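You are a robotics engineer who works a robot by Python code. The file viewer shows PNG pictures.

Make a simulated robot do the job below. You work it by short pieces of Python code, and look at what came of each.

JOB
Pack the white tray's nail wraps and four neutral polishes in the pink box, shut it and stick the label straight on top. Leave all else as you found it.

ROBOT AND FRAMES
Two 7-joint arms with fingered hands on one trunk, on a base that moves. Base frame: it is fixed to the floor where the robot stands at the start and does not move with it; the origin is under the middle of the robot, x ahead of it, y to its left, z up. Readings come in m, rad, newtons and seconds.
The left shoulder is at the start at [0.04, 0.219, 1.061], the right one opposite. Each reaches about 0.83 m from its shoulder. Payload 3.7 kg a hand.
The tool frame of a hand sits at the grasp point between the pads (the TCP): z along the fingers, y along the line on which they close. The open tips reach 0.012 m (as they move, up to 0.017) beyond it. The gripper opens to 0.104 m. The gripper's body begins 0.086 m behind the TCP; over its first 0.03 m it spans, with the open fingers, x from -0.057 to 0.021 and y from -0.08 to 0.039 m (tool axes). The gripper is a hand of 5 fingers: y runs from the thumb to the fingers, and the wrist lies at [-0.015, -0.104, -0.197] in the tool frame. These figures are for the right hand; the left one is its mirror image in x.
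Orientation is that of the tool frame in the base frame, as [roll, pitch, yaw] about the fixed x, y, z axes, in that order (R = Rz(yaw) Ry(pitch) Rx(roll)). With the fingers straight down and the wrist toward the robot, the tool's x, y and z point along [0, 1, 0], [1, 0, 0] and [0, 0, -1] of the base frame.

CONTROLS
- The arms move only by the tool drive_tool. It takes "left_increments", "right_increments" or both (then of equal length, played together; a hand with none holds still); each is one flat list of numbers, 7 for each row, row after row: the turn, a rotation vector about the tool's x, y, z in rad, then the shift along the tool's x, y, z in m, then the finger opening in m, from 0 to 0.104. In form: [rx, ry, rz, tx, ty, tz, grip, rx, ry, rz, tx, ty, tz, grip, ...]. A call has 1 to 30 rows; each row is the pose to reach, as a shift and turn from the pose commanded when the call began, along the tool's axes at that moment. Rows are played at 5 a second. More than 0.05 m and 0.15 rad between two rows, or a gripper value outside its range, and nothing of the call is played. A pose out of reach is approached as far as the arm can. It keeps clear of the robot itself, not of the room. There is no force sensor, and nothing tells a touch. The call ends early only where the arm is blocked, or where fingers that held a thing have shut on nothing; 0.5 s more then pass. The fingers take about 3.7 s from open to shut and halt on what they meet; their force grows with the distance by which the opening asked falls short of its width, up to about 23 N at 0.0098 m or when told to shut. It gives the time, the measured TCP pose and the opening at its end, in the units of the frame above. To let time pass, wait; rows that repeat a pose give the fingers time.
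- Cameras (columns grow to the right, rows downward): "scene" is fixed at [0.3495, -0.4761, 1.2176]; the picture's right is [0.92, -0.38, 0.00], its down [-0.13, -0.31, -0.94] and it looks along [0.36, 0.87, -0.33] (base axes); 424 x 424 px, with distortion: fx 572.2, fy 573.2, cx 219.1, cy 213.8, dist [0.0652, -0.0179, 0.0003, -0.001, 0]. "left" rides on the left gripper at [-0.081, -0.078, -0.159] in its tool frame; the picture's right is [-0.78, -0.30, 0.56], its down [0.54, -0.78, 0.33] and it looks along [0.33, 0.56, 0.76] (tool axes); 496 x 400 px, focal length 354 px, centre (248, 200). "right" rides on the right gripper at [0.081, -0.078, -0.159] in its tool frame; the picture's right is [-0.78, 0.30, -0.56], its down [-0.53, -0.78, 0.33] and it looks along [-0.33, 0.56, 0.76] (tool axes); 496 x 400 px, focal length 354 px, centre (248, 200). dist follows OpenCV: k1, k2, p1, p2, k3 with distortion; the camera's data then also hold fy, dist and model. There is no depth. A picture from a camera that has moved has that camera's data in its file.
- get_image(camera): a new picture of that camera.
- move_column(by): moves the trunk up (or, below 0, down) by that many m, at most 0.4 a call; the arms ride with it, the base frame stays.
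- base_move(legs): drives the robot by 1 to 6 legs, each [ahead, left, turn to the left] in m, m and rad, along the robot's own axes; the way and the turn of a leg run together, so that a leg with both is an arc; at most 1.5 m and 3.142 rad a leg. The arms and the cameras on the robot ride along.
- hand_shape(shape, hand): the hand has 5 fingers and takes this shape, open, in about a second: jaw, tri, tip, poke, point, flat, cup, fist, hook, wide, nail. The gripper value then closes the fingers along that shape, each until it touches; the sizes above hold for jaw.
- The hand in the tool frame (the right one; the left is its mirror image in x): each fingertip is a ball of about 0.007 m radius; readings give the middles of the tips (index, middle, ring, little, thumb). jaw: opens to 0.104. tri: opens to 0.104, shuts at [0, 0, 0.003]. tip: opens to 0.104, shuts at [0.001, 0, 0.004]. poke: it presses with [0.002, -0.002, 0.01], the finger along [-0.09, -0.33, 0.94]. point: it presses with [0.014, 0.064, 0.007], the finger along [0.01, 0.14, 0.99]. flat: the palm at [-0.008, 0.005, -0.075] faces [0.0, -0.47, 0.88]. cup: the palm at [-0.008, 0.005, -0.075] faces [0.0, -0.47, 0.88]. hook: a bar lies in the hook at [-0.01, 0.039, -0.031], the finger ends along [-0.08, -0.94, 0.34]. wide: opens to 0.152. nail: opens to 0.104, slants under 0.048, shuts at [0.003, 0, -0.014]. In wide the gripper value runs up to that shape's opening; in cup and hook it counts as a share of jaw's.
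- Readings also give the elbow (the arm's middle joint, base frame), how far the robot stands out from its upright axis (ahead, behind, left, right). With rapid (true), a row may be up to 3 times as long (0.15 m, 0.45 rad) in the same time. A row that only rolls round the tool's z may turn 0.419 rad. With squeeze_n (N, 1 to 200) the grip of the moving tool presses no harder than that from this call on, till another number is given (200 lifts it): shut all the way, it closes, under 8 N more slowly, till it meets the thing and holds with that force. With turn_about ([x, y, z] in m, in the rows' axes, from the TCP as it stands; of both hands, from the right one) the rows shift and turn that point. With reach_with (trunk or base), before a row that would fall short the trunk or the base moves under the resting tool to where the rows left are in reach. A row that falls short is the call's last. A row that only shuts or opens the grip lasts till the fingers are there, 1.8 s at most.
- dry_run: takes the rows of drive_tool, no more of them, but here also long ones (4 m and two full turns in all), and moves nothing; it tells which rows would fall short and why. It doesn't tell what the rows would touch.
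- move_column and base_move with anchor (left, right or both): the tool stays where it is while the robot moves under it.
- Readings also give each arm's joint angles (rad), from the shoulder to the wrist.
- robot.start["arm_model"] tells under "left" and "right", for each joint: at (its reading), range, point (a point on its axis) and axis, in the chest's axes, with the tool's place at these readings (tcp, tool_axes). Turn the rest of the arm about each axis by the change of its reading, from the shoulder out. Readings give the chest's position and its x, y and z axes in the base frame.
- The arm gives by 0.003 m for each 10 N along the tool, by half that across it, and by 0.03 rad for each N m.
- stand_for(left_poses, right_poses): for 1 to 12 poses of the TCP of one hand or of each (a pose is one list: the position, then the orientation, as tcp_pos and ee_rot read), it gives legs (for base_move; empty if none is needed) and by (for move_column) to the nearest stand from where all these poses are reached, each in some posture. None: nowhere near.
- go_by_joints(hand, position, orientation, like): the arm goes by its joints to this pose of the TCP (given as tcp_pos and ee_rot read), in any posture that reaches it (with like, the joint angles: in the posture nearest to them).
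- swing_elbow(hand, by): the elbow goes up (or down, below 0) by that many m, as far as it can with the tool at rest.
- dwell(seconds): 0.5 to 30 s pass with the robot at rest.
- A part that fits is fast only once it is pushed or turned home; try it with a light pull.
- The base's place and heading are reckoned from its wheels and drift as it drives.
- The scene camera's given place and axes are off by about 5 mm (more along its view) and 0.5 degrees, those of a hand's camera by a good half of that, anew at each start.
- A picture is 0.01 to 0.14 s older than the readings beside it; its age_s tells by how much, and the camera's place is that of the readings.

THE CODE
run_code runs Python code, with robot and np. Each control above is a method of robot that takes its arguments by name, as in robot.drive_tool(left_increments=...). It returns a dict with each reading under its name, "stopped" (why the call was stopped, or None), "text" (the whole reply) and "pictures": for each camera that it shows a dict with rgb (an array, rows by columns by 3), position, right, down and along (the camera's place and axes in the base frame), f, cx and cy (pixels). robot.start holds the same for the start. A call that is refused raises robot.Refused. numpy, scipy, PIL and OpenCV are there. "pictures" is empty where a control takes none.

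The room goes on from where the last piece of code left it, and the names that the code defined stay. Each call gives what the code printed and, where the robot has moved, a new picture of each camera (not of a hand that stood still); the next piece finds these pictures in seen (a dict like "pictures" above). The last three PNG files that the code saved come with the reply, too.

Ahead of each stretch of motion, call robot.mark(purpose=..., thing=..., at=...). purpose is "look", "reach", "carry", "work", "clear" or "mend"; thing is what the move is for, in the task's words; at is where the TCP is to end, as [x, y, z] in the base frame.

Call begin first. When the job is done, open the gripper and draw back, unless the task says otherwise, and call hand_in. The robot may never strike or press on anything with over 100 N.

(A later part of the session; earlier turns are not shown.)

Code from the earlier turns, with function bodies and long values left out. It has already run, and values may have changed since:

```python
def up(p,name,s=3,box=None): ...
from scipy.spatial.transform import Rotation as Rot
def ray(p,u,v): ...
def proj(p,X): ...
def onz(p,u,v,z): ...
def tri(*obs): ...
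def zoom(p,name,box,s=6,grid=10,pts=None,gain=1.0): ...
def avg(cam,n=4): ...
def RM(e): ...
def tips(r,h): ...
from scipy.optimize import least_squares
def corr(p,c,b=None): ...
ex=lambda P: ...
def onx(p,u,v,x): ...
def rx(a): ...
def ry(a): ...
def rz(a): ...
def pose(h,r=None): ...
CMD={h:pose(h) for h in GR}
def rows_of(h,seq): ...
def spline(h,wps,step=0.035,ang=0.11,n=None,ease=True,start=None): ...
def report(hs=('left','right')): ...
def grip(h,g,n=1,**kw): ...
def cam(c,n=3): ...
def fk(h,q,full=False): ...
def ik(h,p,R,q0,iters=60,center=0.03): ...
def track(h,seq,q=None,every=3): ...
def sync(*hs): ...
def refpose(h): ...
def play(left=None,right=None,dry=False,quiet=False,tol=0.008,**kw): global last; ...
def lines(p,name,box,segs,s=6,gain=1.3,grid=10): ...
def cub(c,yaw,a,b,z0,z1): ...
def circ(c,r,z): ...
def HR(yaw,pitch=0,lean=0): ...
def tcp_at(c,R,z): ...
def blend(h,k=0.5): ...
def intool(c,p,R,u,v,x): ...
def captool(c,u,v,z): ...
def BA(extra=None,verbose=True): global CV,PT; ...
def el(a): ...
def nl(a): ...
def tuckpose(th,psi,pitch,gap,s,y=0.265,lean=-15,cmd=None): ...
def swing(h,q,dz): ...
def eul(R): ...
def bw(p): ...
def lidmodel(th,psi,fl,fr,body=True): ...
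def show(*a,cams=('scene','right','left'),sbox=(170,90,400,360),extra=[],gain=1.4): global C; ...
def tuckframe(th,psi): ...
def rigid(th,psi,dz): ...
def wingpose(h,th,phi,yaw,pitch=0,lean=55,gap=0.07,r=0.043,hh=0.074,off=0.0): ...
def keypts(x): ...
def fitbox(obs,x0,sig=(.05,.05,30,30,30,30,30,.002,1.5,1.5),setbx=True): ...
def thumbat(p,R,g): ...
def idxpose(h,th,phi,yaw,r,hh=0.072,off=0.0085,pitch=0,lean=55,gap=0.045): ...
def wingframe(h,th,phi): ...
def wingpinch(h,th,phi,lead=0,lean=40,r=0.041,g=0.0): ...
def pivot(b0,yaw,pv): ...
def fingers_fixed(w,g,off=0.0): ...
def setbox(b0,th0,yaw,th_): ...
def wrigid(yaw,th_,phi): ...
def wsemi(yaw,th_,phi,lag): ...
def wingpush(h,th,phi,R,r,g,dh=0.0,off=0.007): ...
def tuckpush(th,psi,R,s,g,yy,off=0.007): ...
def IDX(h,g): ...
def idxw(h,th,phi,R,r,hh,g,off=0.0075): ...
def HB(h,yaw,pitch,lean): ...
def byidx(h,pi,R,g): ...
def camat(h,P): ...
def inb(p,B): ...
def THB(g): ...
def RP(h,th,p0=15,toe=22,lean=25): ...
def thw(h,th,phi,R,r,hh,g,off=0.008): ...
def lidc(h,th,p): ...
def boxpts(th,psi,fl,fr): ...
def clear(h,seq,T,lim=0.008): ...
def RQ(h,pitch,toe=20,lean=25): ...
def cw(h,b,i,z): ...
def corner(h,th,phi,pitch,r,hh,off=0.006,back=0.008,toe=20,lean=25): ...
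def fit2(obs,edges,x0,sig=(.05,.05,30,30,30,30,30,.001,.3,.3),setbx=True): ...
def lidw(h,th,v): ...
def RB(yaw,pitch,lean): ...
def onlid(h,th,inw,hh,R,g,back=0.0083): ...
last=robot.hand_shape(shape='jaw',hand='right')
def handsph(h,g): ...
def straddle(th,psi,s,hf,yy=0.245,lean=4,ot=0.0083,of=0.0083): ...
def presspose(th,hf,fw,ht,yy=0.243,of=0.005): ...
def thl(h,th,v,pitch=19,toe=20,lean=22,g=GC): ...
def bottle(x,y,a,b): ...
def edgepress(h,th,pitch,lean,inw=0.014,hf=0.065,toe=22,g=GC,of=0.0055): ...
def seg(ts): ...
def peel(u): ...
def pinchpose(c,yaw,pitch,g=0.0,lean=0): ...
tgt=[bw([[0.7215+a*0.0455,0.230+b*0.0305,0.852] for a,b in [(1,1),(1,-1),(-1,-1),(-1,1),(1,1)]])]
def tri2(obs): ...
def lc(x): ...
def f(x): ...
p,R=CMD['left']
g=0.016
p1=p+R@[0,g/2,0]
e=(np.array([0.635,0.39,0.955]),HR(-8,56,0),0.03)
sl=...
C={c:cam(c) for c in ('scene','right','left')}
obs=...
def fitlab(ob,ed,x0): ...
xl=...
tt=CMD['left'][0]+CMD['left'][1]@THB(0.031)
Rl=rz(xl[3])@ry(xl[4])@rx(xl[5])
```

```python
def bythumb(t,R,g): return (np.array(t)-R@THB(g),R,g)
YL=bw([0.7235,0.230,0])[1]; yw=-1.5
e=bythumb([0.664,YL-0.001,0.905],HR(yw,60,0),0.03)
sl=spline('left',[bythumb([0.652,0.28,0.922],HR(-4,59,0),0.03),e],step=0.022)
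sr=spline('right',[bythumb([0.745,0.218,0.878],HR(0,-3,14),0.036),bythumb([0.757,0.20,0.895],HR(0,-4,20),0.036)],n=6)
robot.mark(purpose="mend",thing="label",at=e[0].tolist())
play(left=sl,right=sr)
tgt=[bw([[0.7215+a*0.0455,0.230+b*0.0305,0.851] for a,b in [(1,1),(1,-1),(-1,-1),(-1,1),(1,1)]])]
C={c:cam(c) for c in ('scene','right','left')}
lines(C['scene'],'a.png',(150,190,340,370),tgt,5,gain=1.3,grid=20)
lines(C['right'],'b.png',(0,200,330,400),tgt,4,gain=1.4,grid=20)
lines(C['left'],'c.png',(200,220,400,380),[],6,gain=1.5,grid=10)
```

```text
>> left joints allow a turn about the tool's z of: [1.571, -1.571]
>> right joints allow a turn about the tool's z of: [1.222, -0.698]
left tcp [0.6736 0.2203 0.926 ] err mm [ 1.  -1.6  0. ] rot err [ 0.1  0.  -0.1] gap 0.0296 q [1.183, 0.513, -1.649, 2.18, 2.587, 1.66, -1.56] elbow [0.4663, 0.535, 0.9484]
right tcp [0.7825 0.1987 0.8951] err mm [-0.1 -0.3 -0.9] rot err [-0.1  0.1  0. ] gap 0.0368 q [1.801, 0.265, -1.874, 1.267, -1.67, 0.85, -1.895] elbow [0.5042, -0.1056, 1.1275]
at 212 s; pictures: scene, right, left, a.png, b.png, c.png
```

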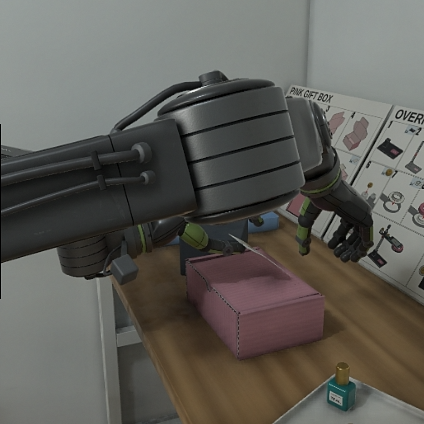

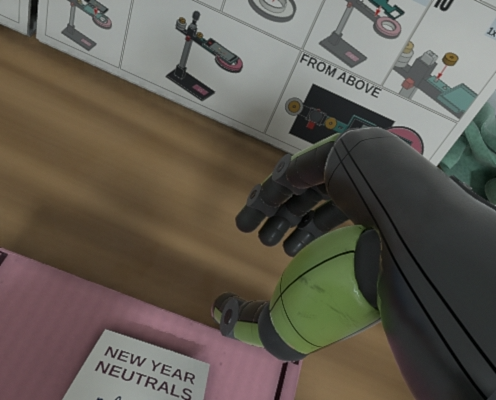

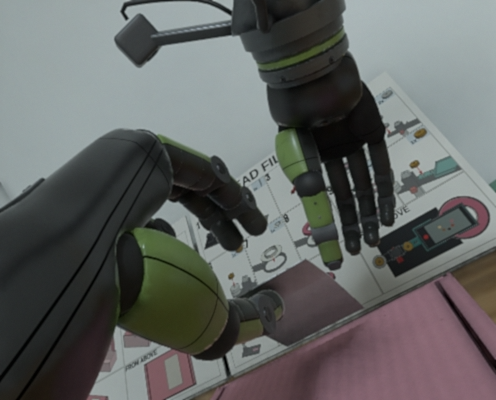

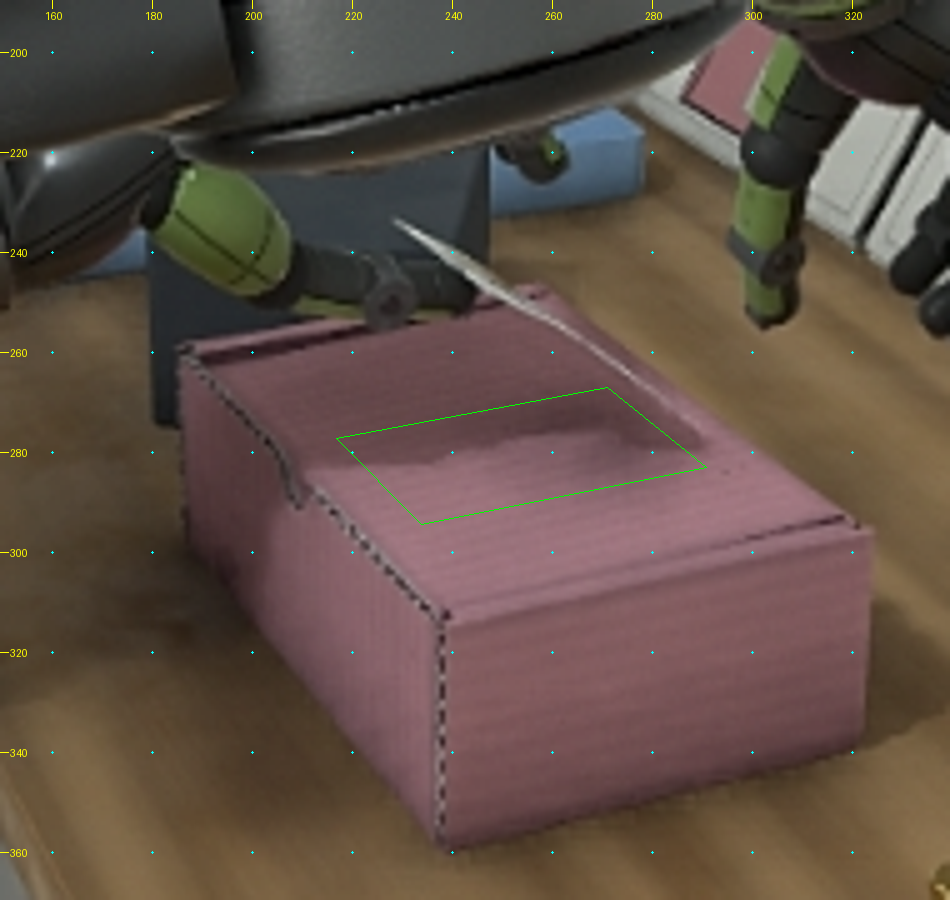

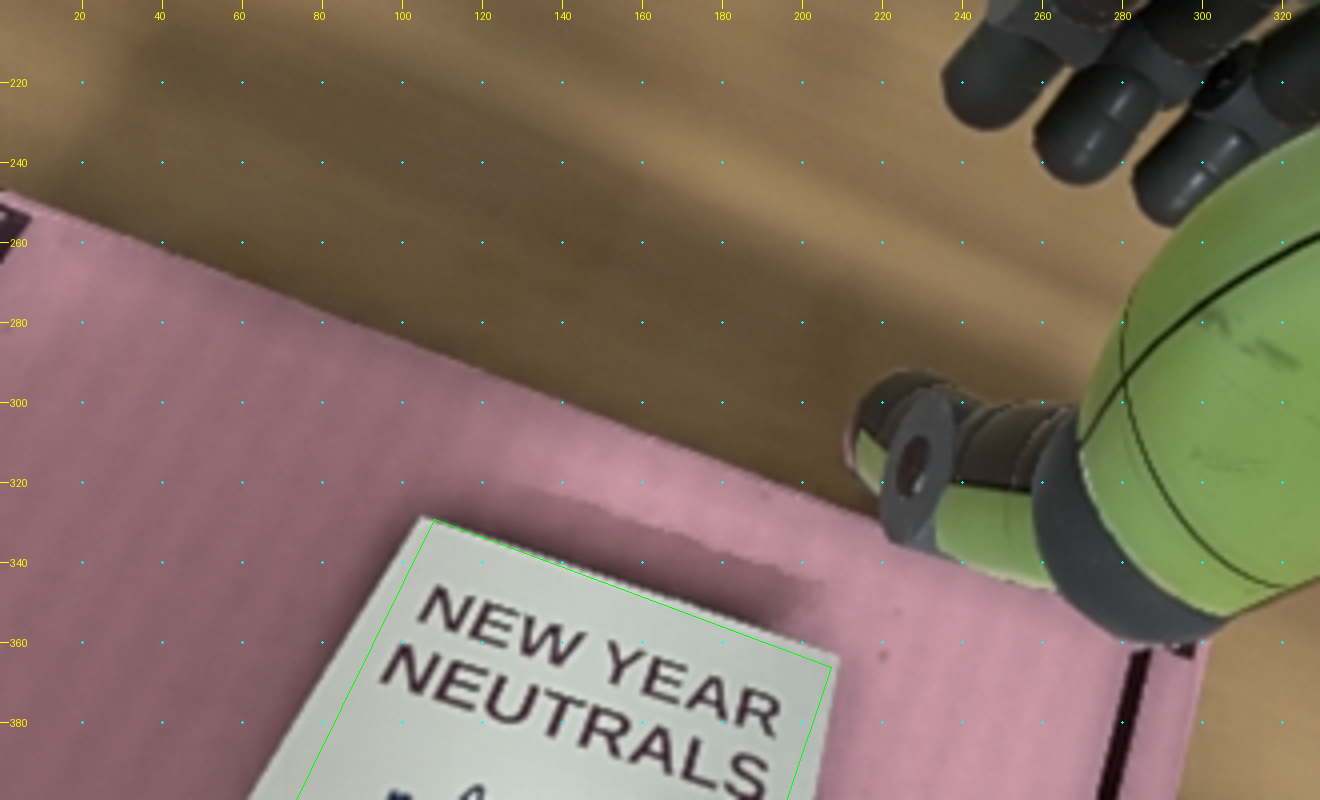

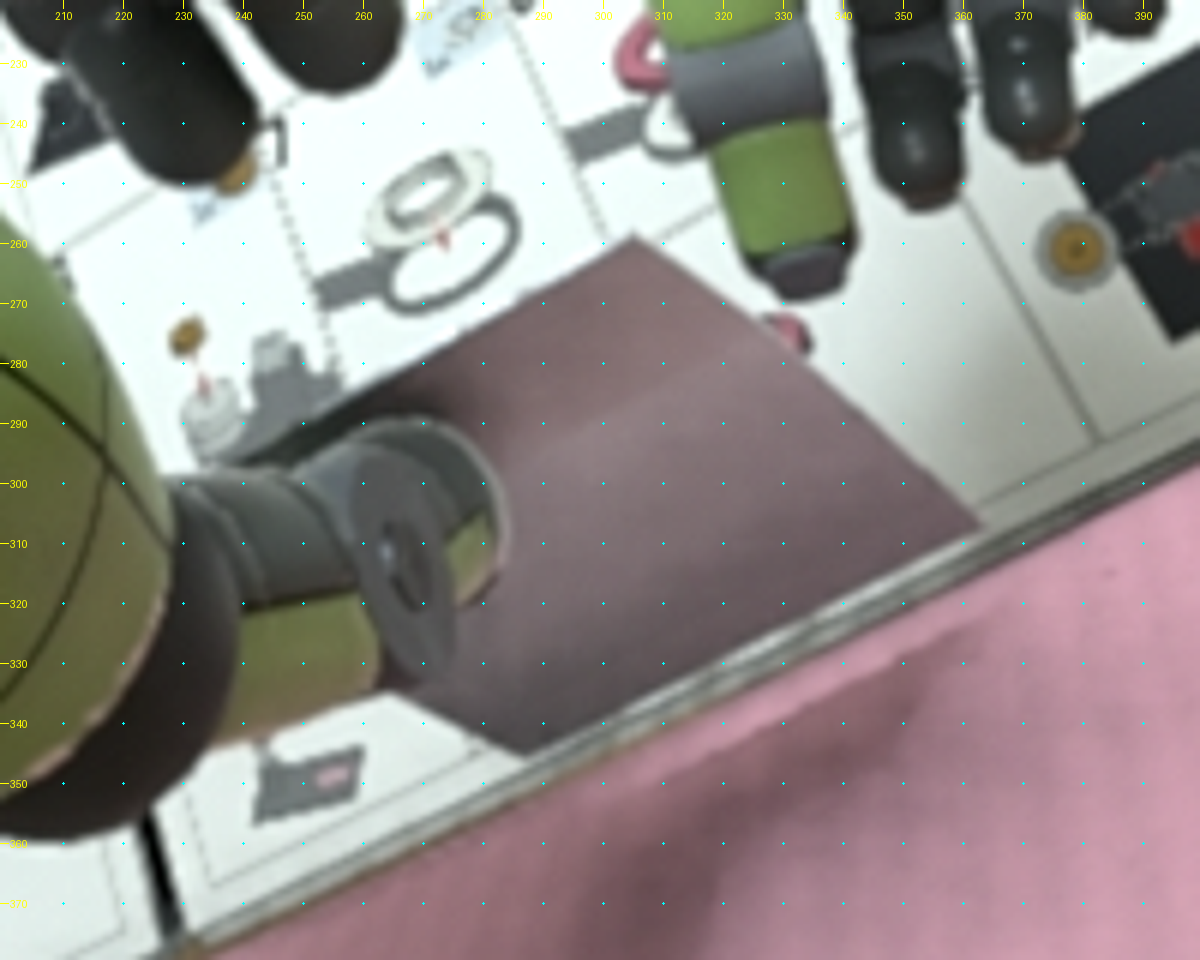

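```python
fl=tri2([('right',(104.5,328.5)),('left',(287,345.5))]); fr=tri2([('right',(209.3,363.3)),('left',(363.5,306.8))])
d=fl-fr; print(np.linalg.norm(d),'yaw',np.degrees(np.arctan2(-d[0],d[1])),'roll',np.degrees(np.arctan2(d[2],d[1])))
a=onz(C['right'],2,247.5,.852); b=onz(C['right'],218,329,.852); print('box edge yaw',np.degrees(np.arctan2(-(a-b)[0],(a-b)[1])))
X0=0.7336; yw=-3.0; y1=YL+0.0008
W=[bythumb([X0-0.0675,y1,0.8955],HR(yw,60,0.5),0.03),bythumb([X0-0.073,y1,0.879],HR(yw,57,0.5),0.024),bythumb([X0-0.0772,y1,0.867],HR(yw+.3,48,0.3),0.017),bythumb([X0-0.078,y1,0.8635],HR(yw+.6,35,0),0.013)]
sl=spline('left',W,step=0.006,ang=0.08); print(len(sl)); track('left',sl,every=4)
Rp=HR(0,-3,27); ep=bythumb([X0-0.029,YL,0.8545],Rp,0.07)
sr=spline('right',[bythumb([X0-0.026,YL-0.002,0.872],Rp,0.07)],n=len(sl)); track('right',sr+[ep],every=20)
def hh(L,Rr):
    o=[(a,b,round((np.linalg.norm(L[0]+L[1]@c-Rr[0]-Rr[1]@c2)-r-r2)*1e3)) for a,(c,r) in handsph('left',L[2]).items() for b,(c2,r2) in handsph('right',Rr[2]).items()]
    return sorted(o,key=lambda v:v[2])[:2]
print(hh(sl[-1],ep),[hh(a,b)[0][2] for a,b in zip(sl,sr)])
T=boxpts(0,90,88,88); clear('right',[ep],T,0.006); clear('left',sl,T,0.005)
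play(left=sl,right=sr+[ep],dry=True)
```

```text
[0.7322 0.2553 0.8618] [array([-1.5,  0.1]), array([ 0.9, -0.5])]
[0.735  0.195  0.8615] [array([-1.7, -0.1]), array([ 1.1, -0.9])]
0.06034513533921093 yaw 2.671362777764169 roll 0.36630294811021075
box edge yaw 0.8601869605299505
13
0 [ 1.07  0.52 -1.55  2.18  2.53  1.6  -1.63] 0.0 elbow [0.45 0.54 0.93] wrist [0.45 0.24 0.93]
4 [ 0.8   0.51 -1.31  2.17  2.44  1.43 -1.79] 0.0 elbow [0.41 0.53 0.87] wrist [0.45 0.25 0.92]
8 [ 0.65  0.43 -1.09  2.2   2.63  1.42 -2.03] 0.0 elbow [0.39 0.51 0.83] wrist [0.45 0.25 0.94]
12 [ 0.52  0.24 -0.81  2.19  2.8   1.48 -2.36] 0.0 elbow [0.37 0.46 0.8 ] wrist [0.47 0.25 0.98]
0 [ 1.78  0.28 -1.85  1.28 -1.71  0.86 -1.88] 0.0 elbow [ 0.51 -0.11  1.12] wrist [0.69 0.12 1.08]
13 [ 1.59  0.36 -1.71  1.48 -2.02  0.85 -1.64] 0.0 elbow [ 0.51 -0.13  1.06] wrist [0.65 0.12 1.03]
[('idx', 'thbI', 13), ('mid', 'thbI', 17)] [53, 50, 47, 45, 42, 38, 34, 30, 27, 23, 20, 18, 15]
right 0 [('thb', 'lid', -5)]
left 11 [('thb', 'lid', 4)]
14 rows: every row is in reach
left fingertips at the last pose, as now bent (base frame): [[0.685, 0.214, 0.884], [0.686, 0.232, 0.884], [0.629, 0.25, 0.915], [0.625, 0.262, 0.921], [0.648, 0.224, 0.859]]
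right fingertips at the last pose, as now bent (base frame): [[0.772, 0.229, 0.853], [0.772, 0.214, 0.845], [0.773, 0.198, 0.841], [0.775, 0.178, 0.845], [0.721, 0.223, 0.854]]
at 212 s; pictures: scene
```

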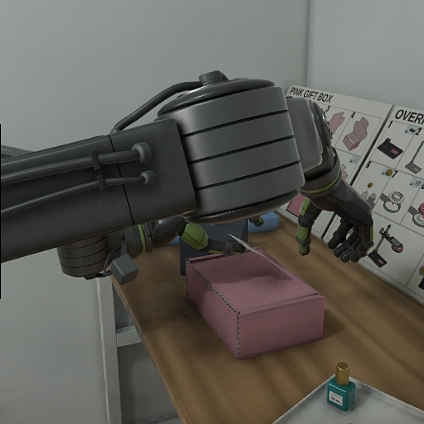

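```python
robot.mark(purpose="carry",thing="label",at=sl[-1][0].tolist())
play(left=sl,right=sr)
def look():
    global C
    C={c:cam(c) for c in ('scene','right','left')}
    lines(C['scene'],'a.png',(175,215,335,345),tgt,7,gain=1.3,grid=20)
    lines(C['right'],'b.png',(0,130,400,400),tgt,3,gain=1.4,grid=20)
    lines(C['left'],'c.png',(170,130,470,400),tgt,4,gain=1.4,grid=20)
look()
```

```text
>> left joints allow a turn about the tool's z of: [0.0, -1.047]
>> right joints allow a turn about the tool's z of: [1.571, -0.524]
left tcp [0.6651 0.2242 0.8742] err mm [-0.2  0.7  0.2] rot err [ 0.1  0.1 -0.1] gap 0.0191 q [0.635, 0.33, -0.916, 2.19, 2.857, 1.527, -2.232] elbow [0.3886, 0.4857, 0.8221]
right tcp [0.7515 0.2194 0.8715] err mm [ 1.3 -0.4 -0.9] rot err [-0.1  0.  -0. ] gap 0.0681 q [1.782, 0.323, -1.925, 1.466, -1.857, 0.714, -1.6] elbow [0.5008, -0.1274, 1.1174]
at 216 s; pictures: scene, right, left, a.png, b.png, c.png
```

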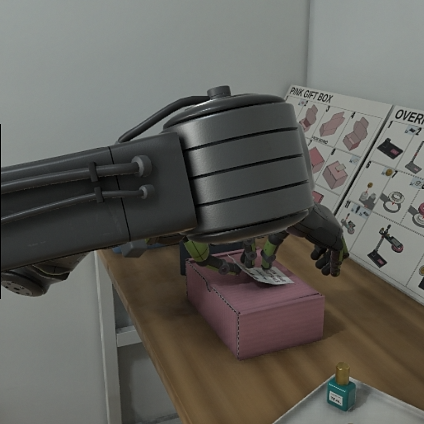

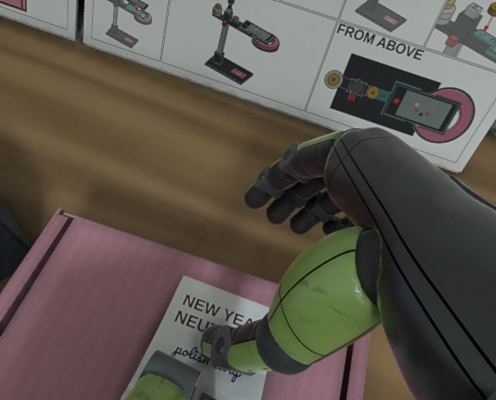

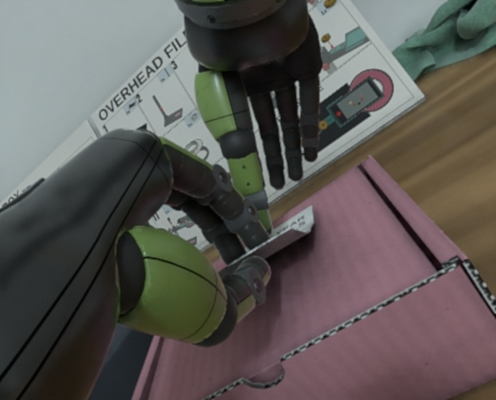

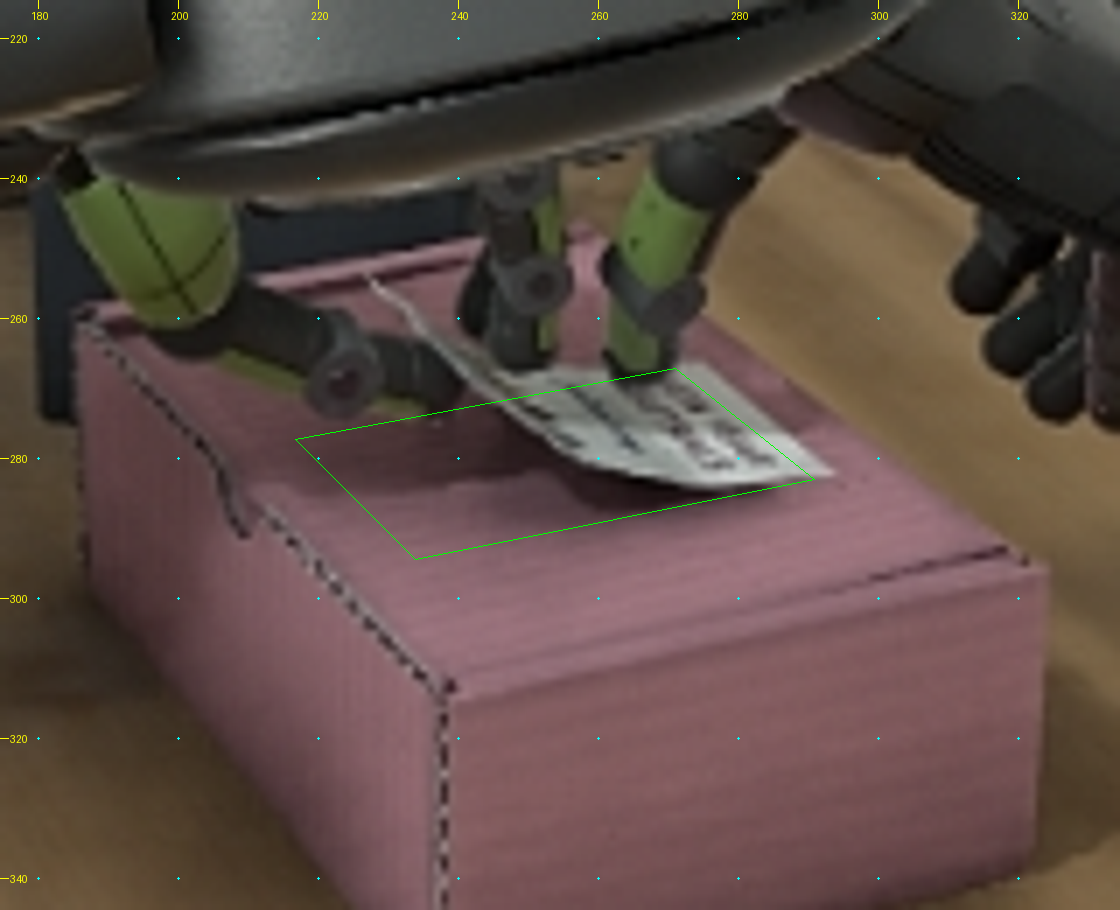

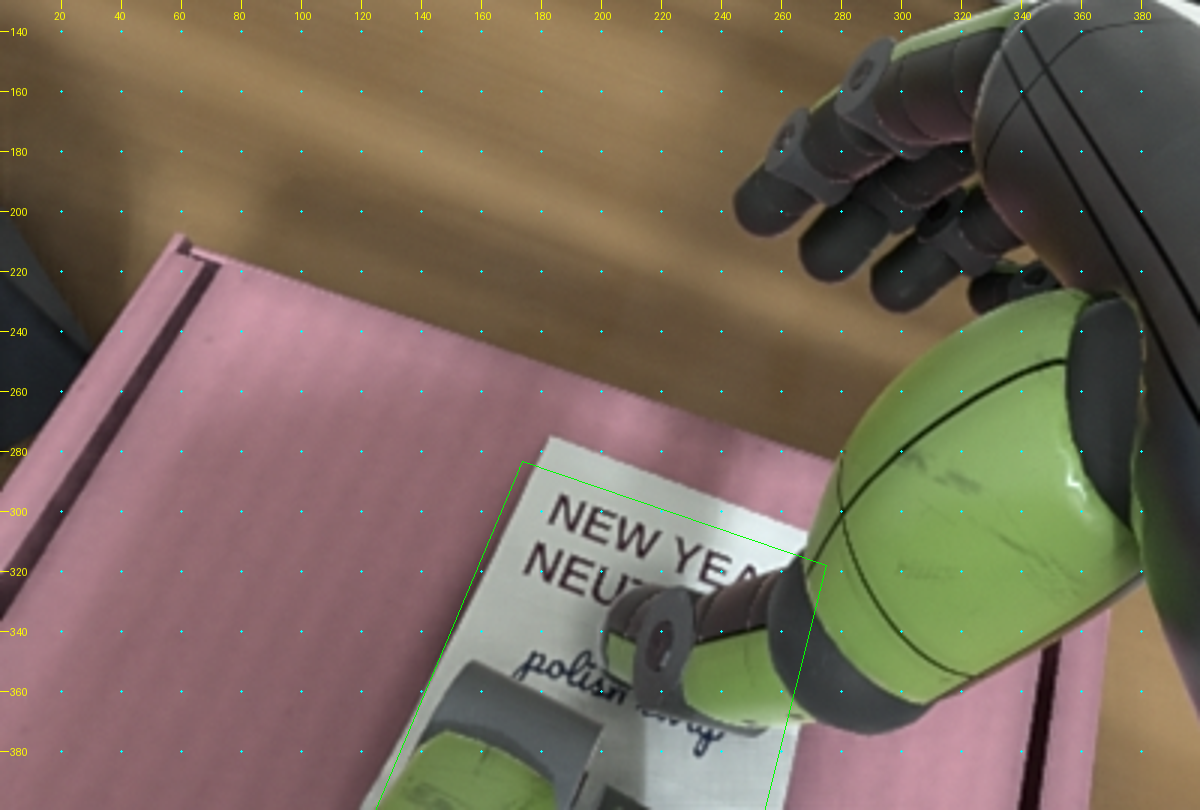

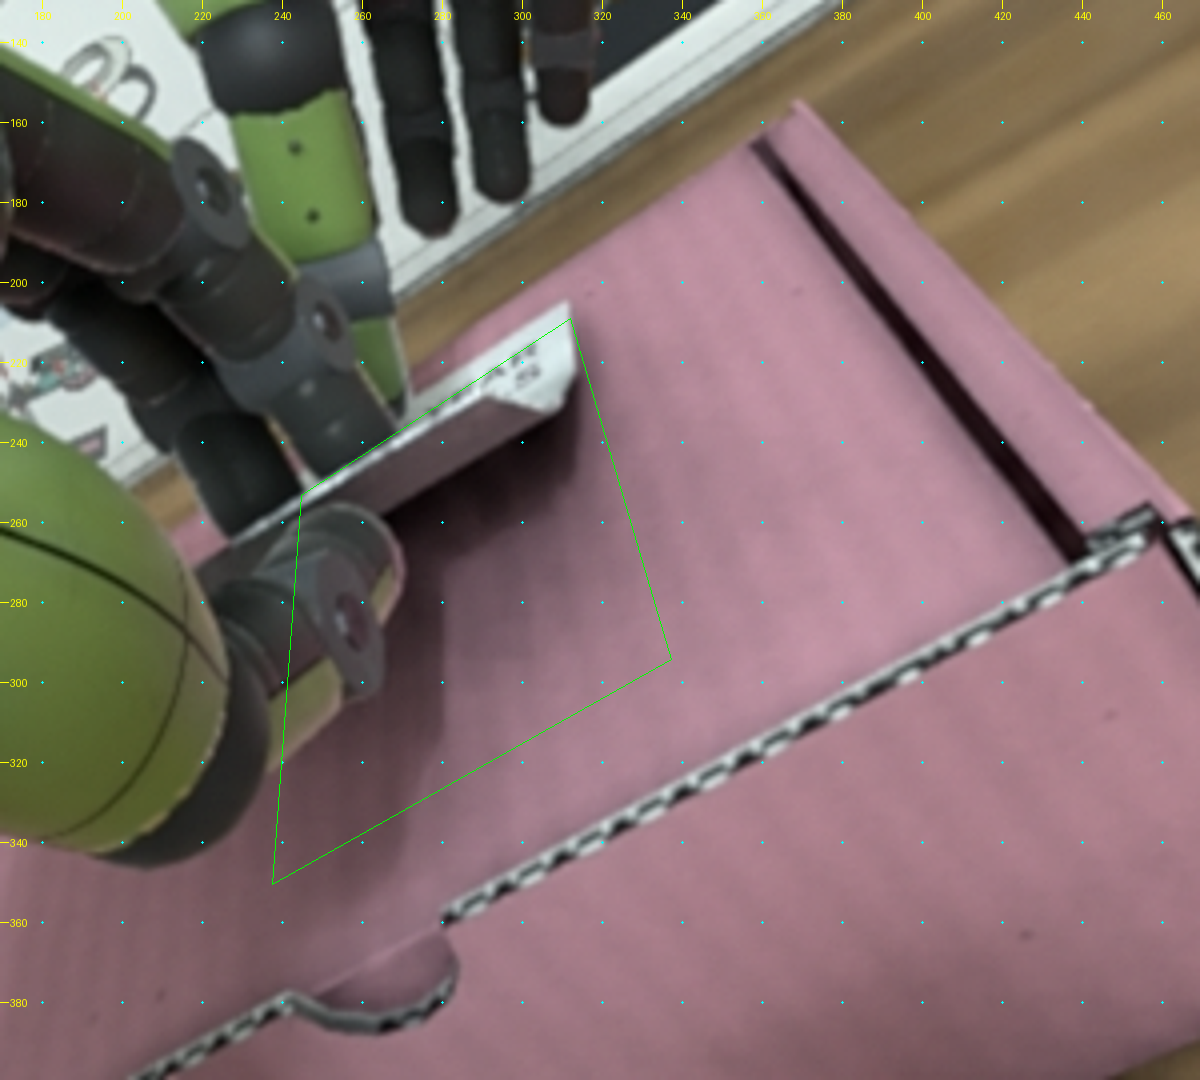

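```python
print(last['left_fingertips']); print(tips(last,'left')); print(tips(last,'right')[4])
def ony(c,uv,y):
    o=np.array(C[c]['position']); d=onz(C[c],*uv,0.5)-o; return o+d*(y-o[1])/d[1]
for uv in [(293.5,282),(275,284.3),(257,280.5),(246,270.5),(236,263)]: print(uv,ony('scene',uv,0.1915))
print('IP',ony('scene',(223.5,268),0.217),'tip',ony('scene',(237,269),0.224),'nl',ony('scene',(227,254),0.2535))
```

```text
[[-0.0072, 0.0116, 0.0019], [0.0091, 0.011, 0.0006], [0.0251, -0.0036, -0.0655], [0.0374, -0.0053, -0.0713], [-0.0002, -0.0041, -0.001]]
[[0.6754 0.2165 0.8793]
 [0.6748 0.2329 0.88  ]
 [0.6258 0.2509 0.9259]
 [0.6216 0.2634 0.9297]
 [0.6612 0.2242 0.8727]]
[0.7078 0.2211 0.8713]
(293.5, 282) [0.7375 0.1915 0.8527]
(275, 284.3) [0.7074 0.1915 0.8547]
(257, 280.5) [0.6786 0.1915 0.8659]
(246, 270.5) [0.6613 0.1915 0.8843]
(236, 263) [0.6461 0.1915 0.8982]
IP [0.6383 0.217  0.8815] tip [0.6623 0.224  0.8729] nl [0.6593 0.2535 0.8853]
at 216 s; pictures: none, as the robot has not moved
```

```python
R=CMD['left'][1]; e=bythumb([X0-0.078,y1,0.8635],R,0.02)
play(left=[bythumb([X0-0.078,y1,0.8635],R,0.017),e,e])
print(last['left_fingertips']); print(tips(last,'left')[[0,4]])
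look()
```

```text
>> left joints allow a turn about the tool's z of: [0.0, -1.047]
left tcp [0.669  0.2236 0.8764] err mm [0.8 0.2 0.4] rot err [ 0.2 -0.1  0. ] gap 0.0178 q [0.628, 0.319, -0.902, 2.18, 2.854, 1.515, -2.246] elbow [0.3916, 0.4813, 0.8184]
[[-0.0065, 0.01, 0.0017], [0.0095, 0.0122, 0.0012], [0.0251, -0.0036, -0.0655], [0.0374, -0.0053, -0.0713], [-0.0007, -0.005, -0.0009]]
[[0.6779 0.2167 0.8807]
 [0.6644 0.2231 0.8743]]
at 217 s; pictures: scene, left, a.png, b.png, c.png
```

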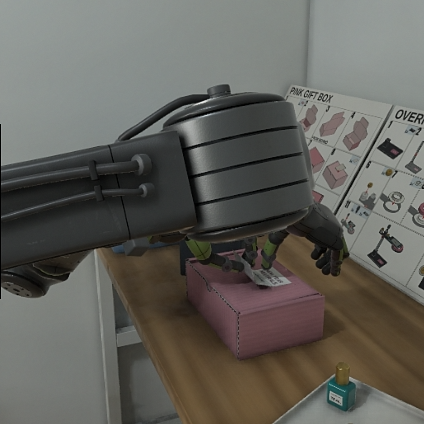

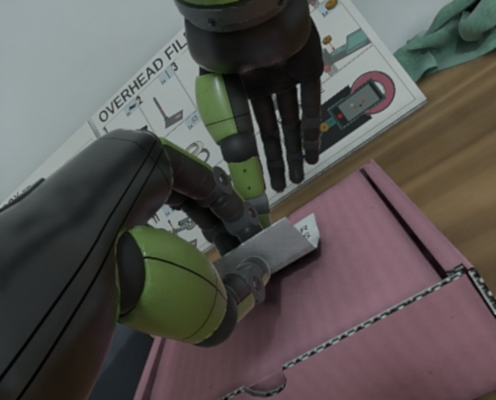

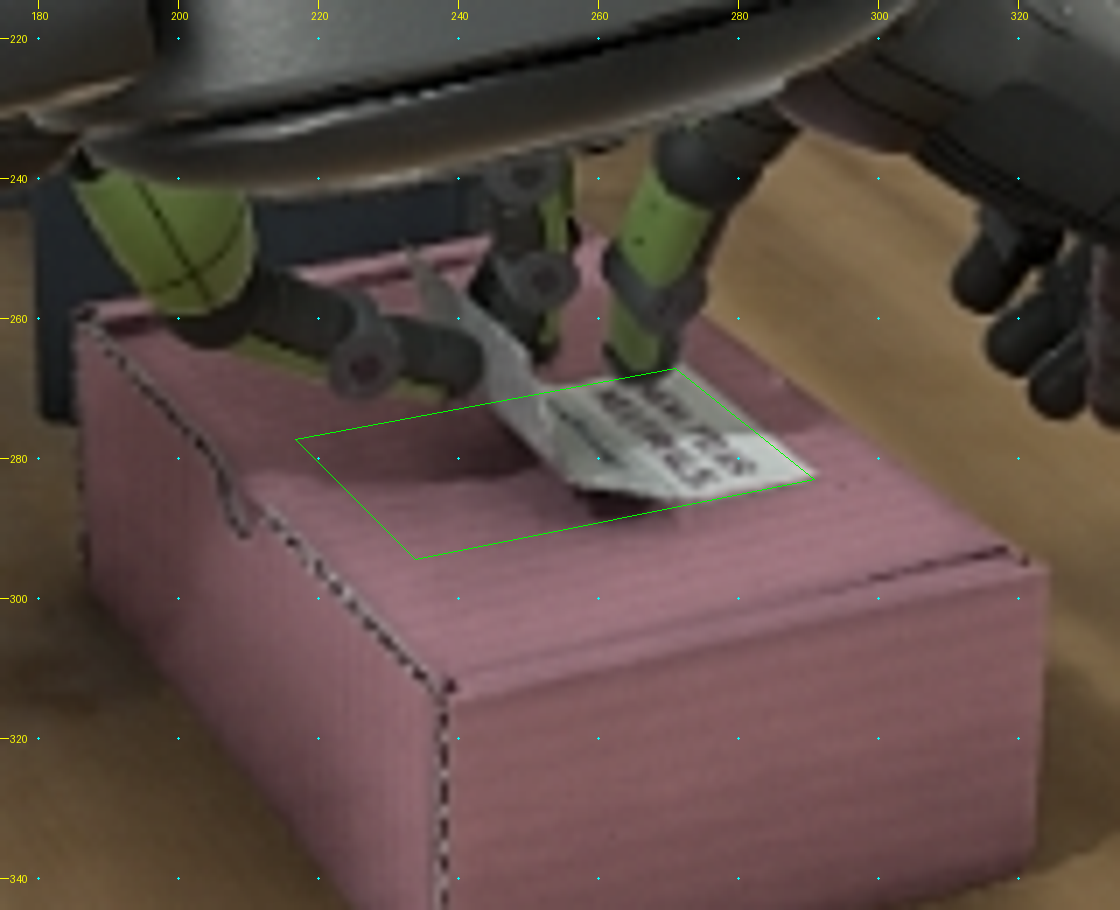

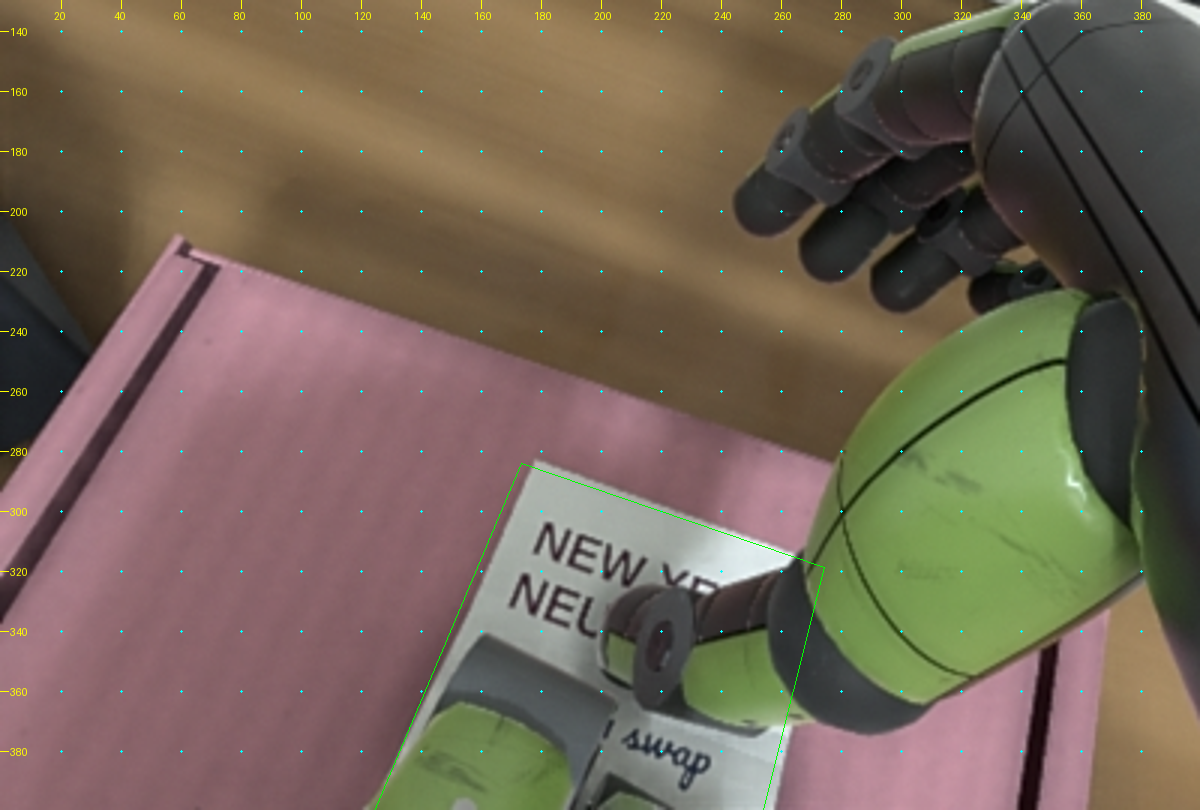

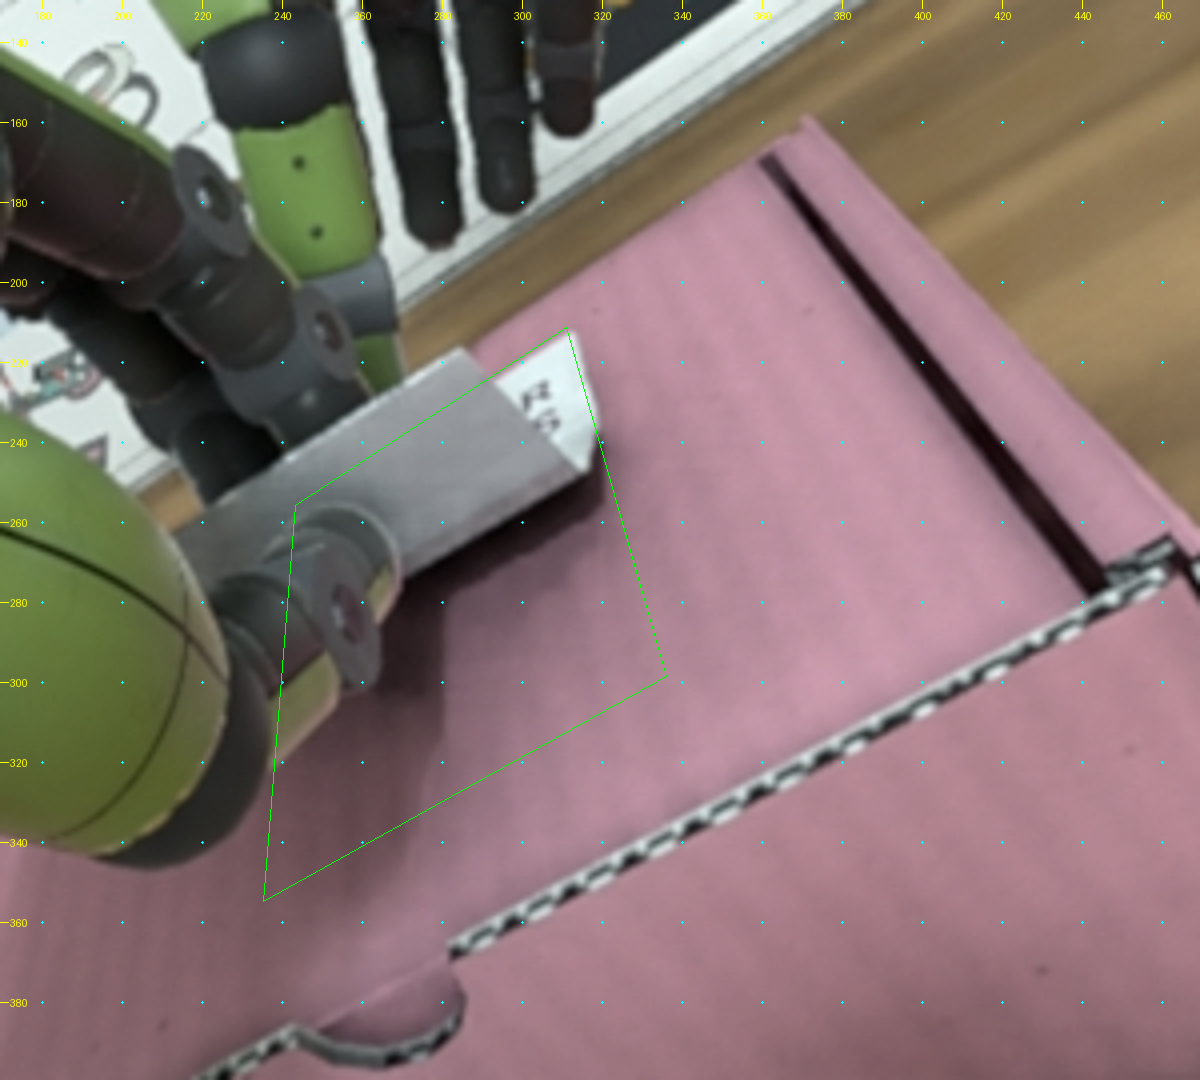

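```python
ep=bythumb([0.7135,YL-0.001,0.8528],Rp,0.07)
robot.mark(purpose="work",thing="label",at=ep[0].tolist())
play(right=spline('right',[bythumb([0.7135,YL-0.001,0.864],Rp,0.07),ep],n=5))
p,R=CMD['left']; print(hh((p,R,0.03),ep))
robot.mark(purpose="clear",thing="label",at=(p+[-0.004,0,0.001]).tolist())
play(left=[(p,R,0.03),(p,R,0.03),(p+[-0.001,0,0.0003],R,0.03),(p+[-0.0025,0,0.0006],R,0.03),(p+[-0.004,0,0.001],R,0.03)])
print(last['left_fingertips']); print(tips(last,'left')[[0,4]]); report(['right'])
look()
```

```text
>> right joints allow a turn about the tool's z of: [1.396, -0.349]
right tcp [0.7579 0.22   0.8575] err mm [ 1.8 -0.8  4.3] rot err [0.1 0.2 0.1] gap 0.0682 q [1.747, 0.311, -1.93, 1.428, -1.864, 0.689, -1.616] elbow [0.5055, -0.1203, 1.1074]
[('idx', 'thbI', 15), ('idx', 'thbL', 19)]
>> left joints allow a turn about the tool's z of: [0.0, -1.047]
left tcp [0.6644 0.2248 0.8768] err mm [ 0.2  1.4 -0.2] rot err [ 0.1 -0.2  0.1] gap 0.033 q [0.623, 0.323, -0.904, 2.196, 2.85, 1.525, -2.246] elbow [0.3877, 0.4852, 0.8197]
[[-0.0083, 0.0217, 0.004], [0.0087, 0.0231, 0.004], [0.0251, -0.007, -0.0567], [0.037, -0.0089, -0.0617], [0.0003, -0.0238, 0.0028]]
[[0.6841 0.2157 0.886 ]
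 [0.6466 0.2258 0.8608]]
right tcp [0.7548 0.2216 0.8577] err mm [-1.3  0.8  4.5] rot err [0.2 0.4 0.1] gap 0.0681 q [1.745, 0.307, -1.93, 1.428, -1.861, 0.689, -1.616] elbow [0.5055, -0.1203, 1.1074]
at 220 s; pictures: scene, right, left, a.png, b.png, c.png
```

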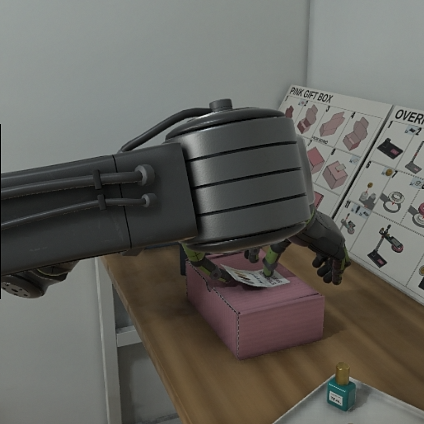

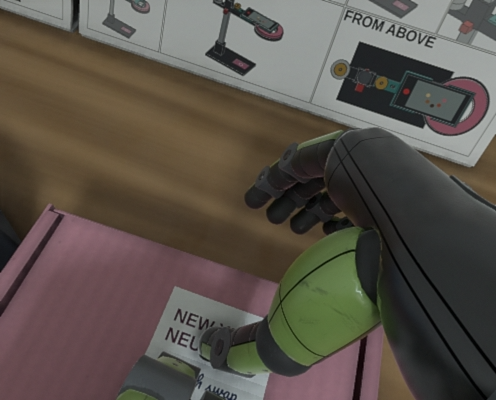

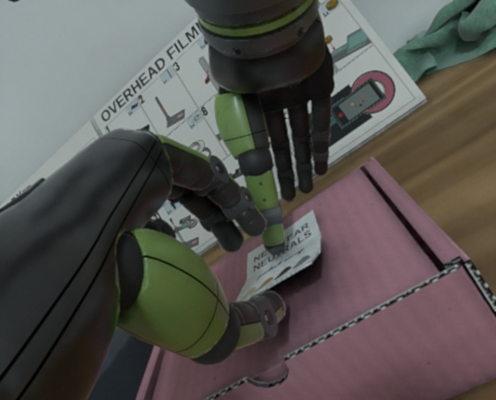

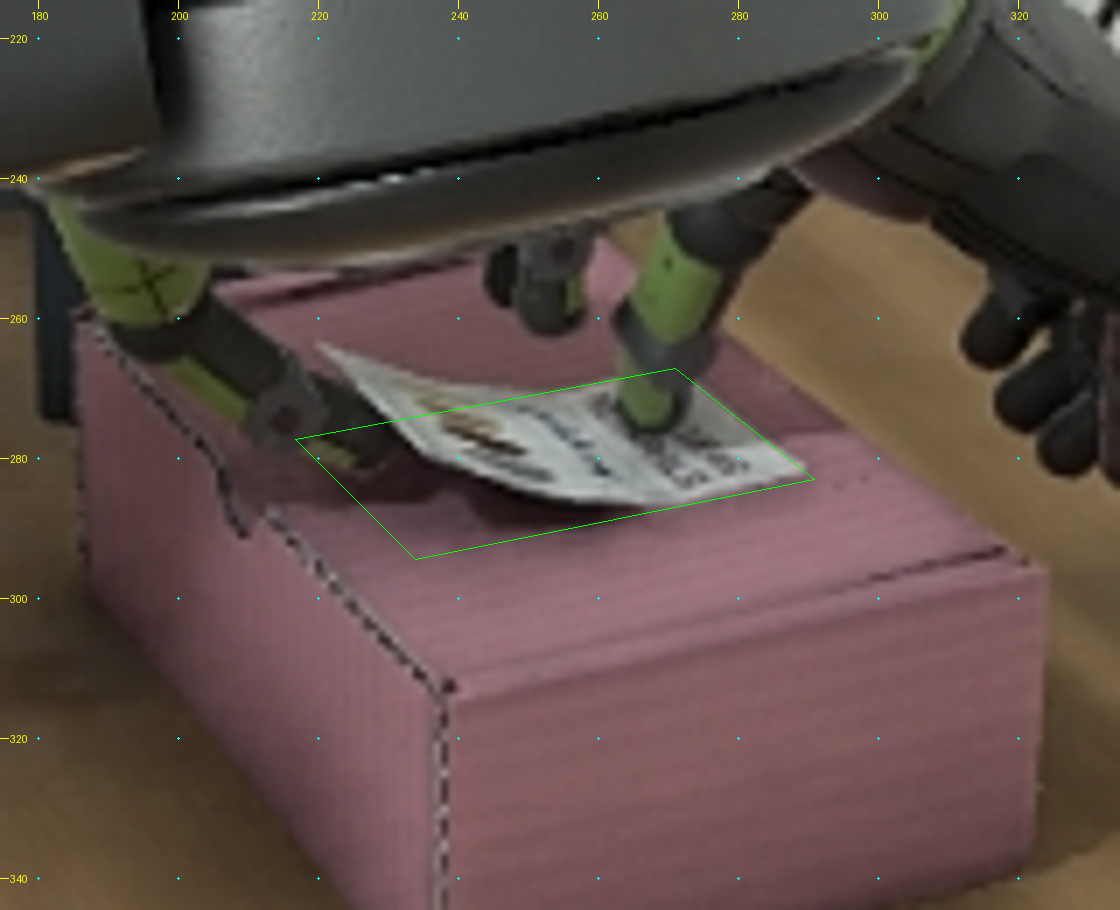

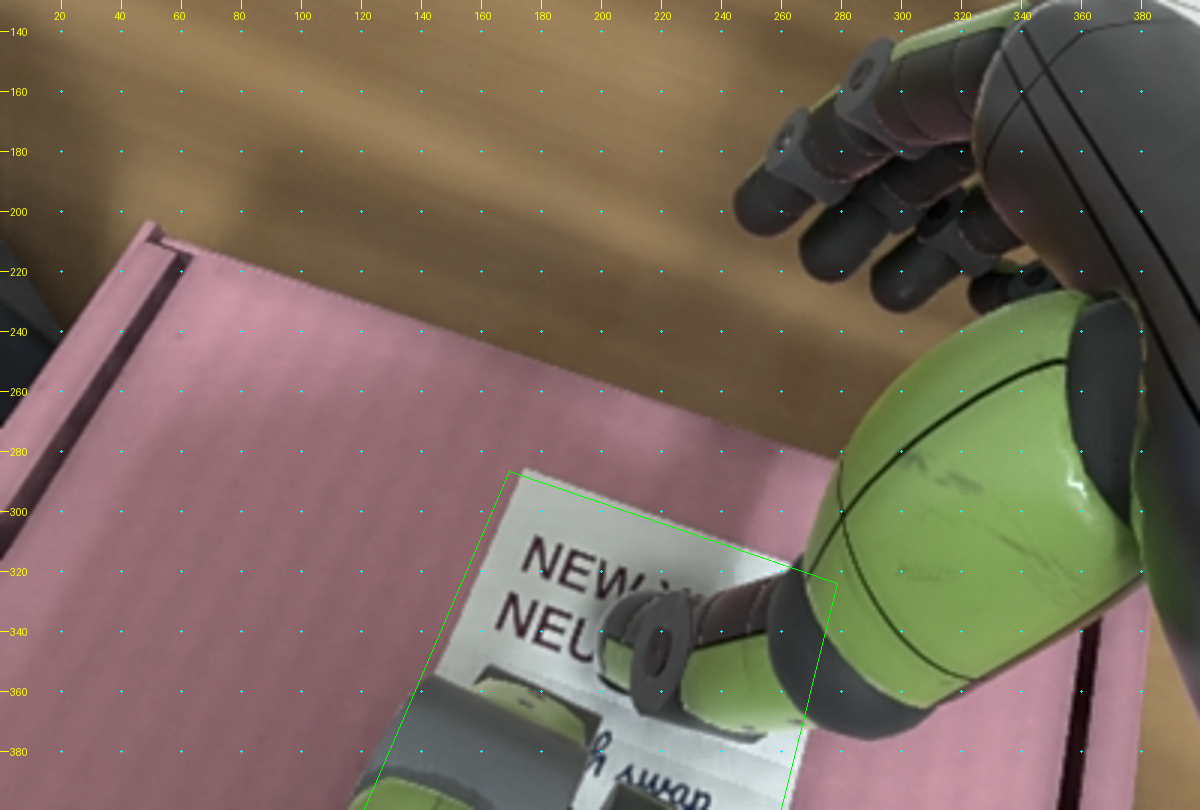

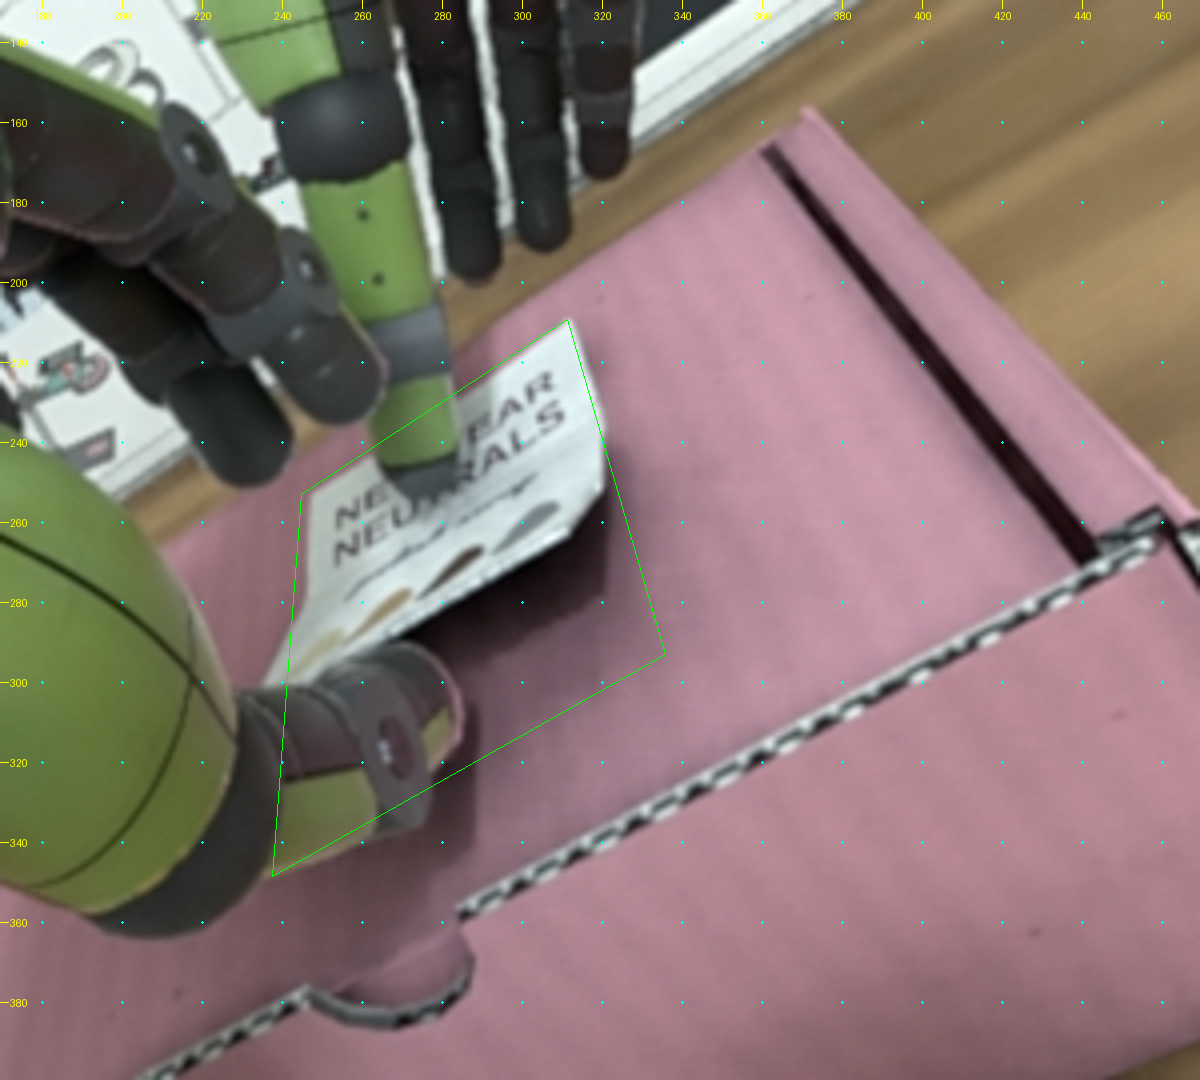

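```python
p,R=CMD['left']; e=(p+[-0.018,0,0.002],HR(yw+.6,36,0),0.03)
robot.mark(purpose="clear",thing="label",at=e[0].tolist())
play(left=spline('left',[e],n=5))
look()
```

```text
>> left joints allow a turn about the tool's z of: [0.0, -1.047]
left tcp [0.6453 0.2227 0.8792] err mm [-0.9 -0.7  0.2] rot err [ 0.3 -0.3  0.2] gap 0.033 q [0.6, 0.326, -0.932, 2.253, 2.8, 1.559, -2.243] elbow [0.3824, 0.4847, 0.8146]
at 221 s; pictures: scene, right, left, a.png, b.png, c.png
```

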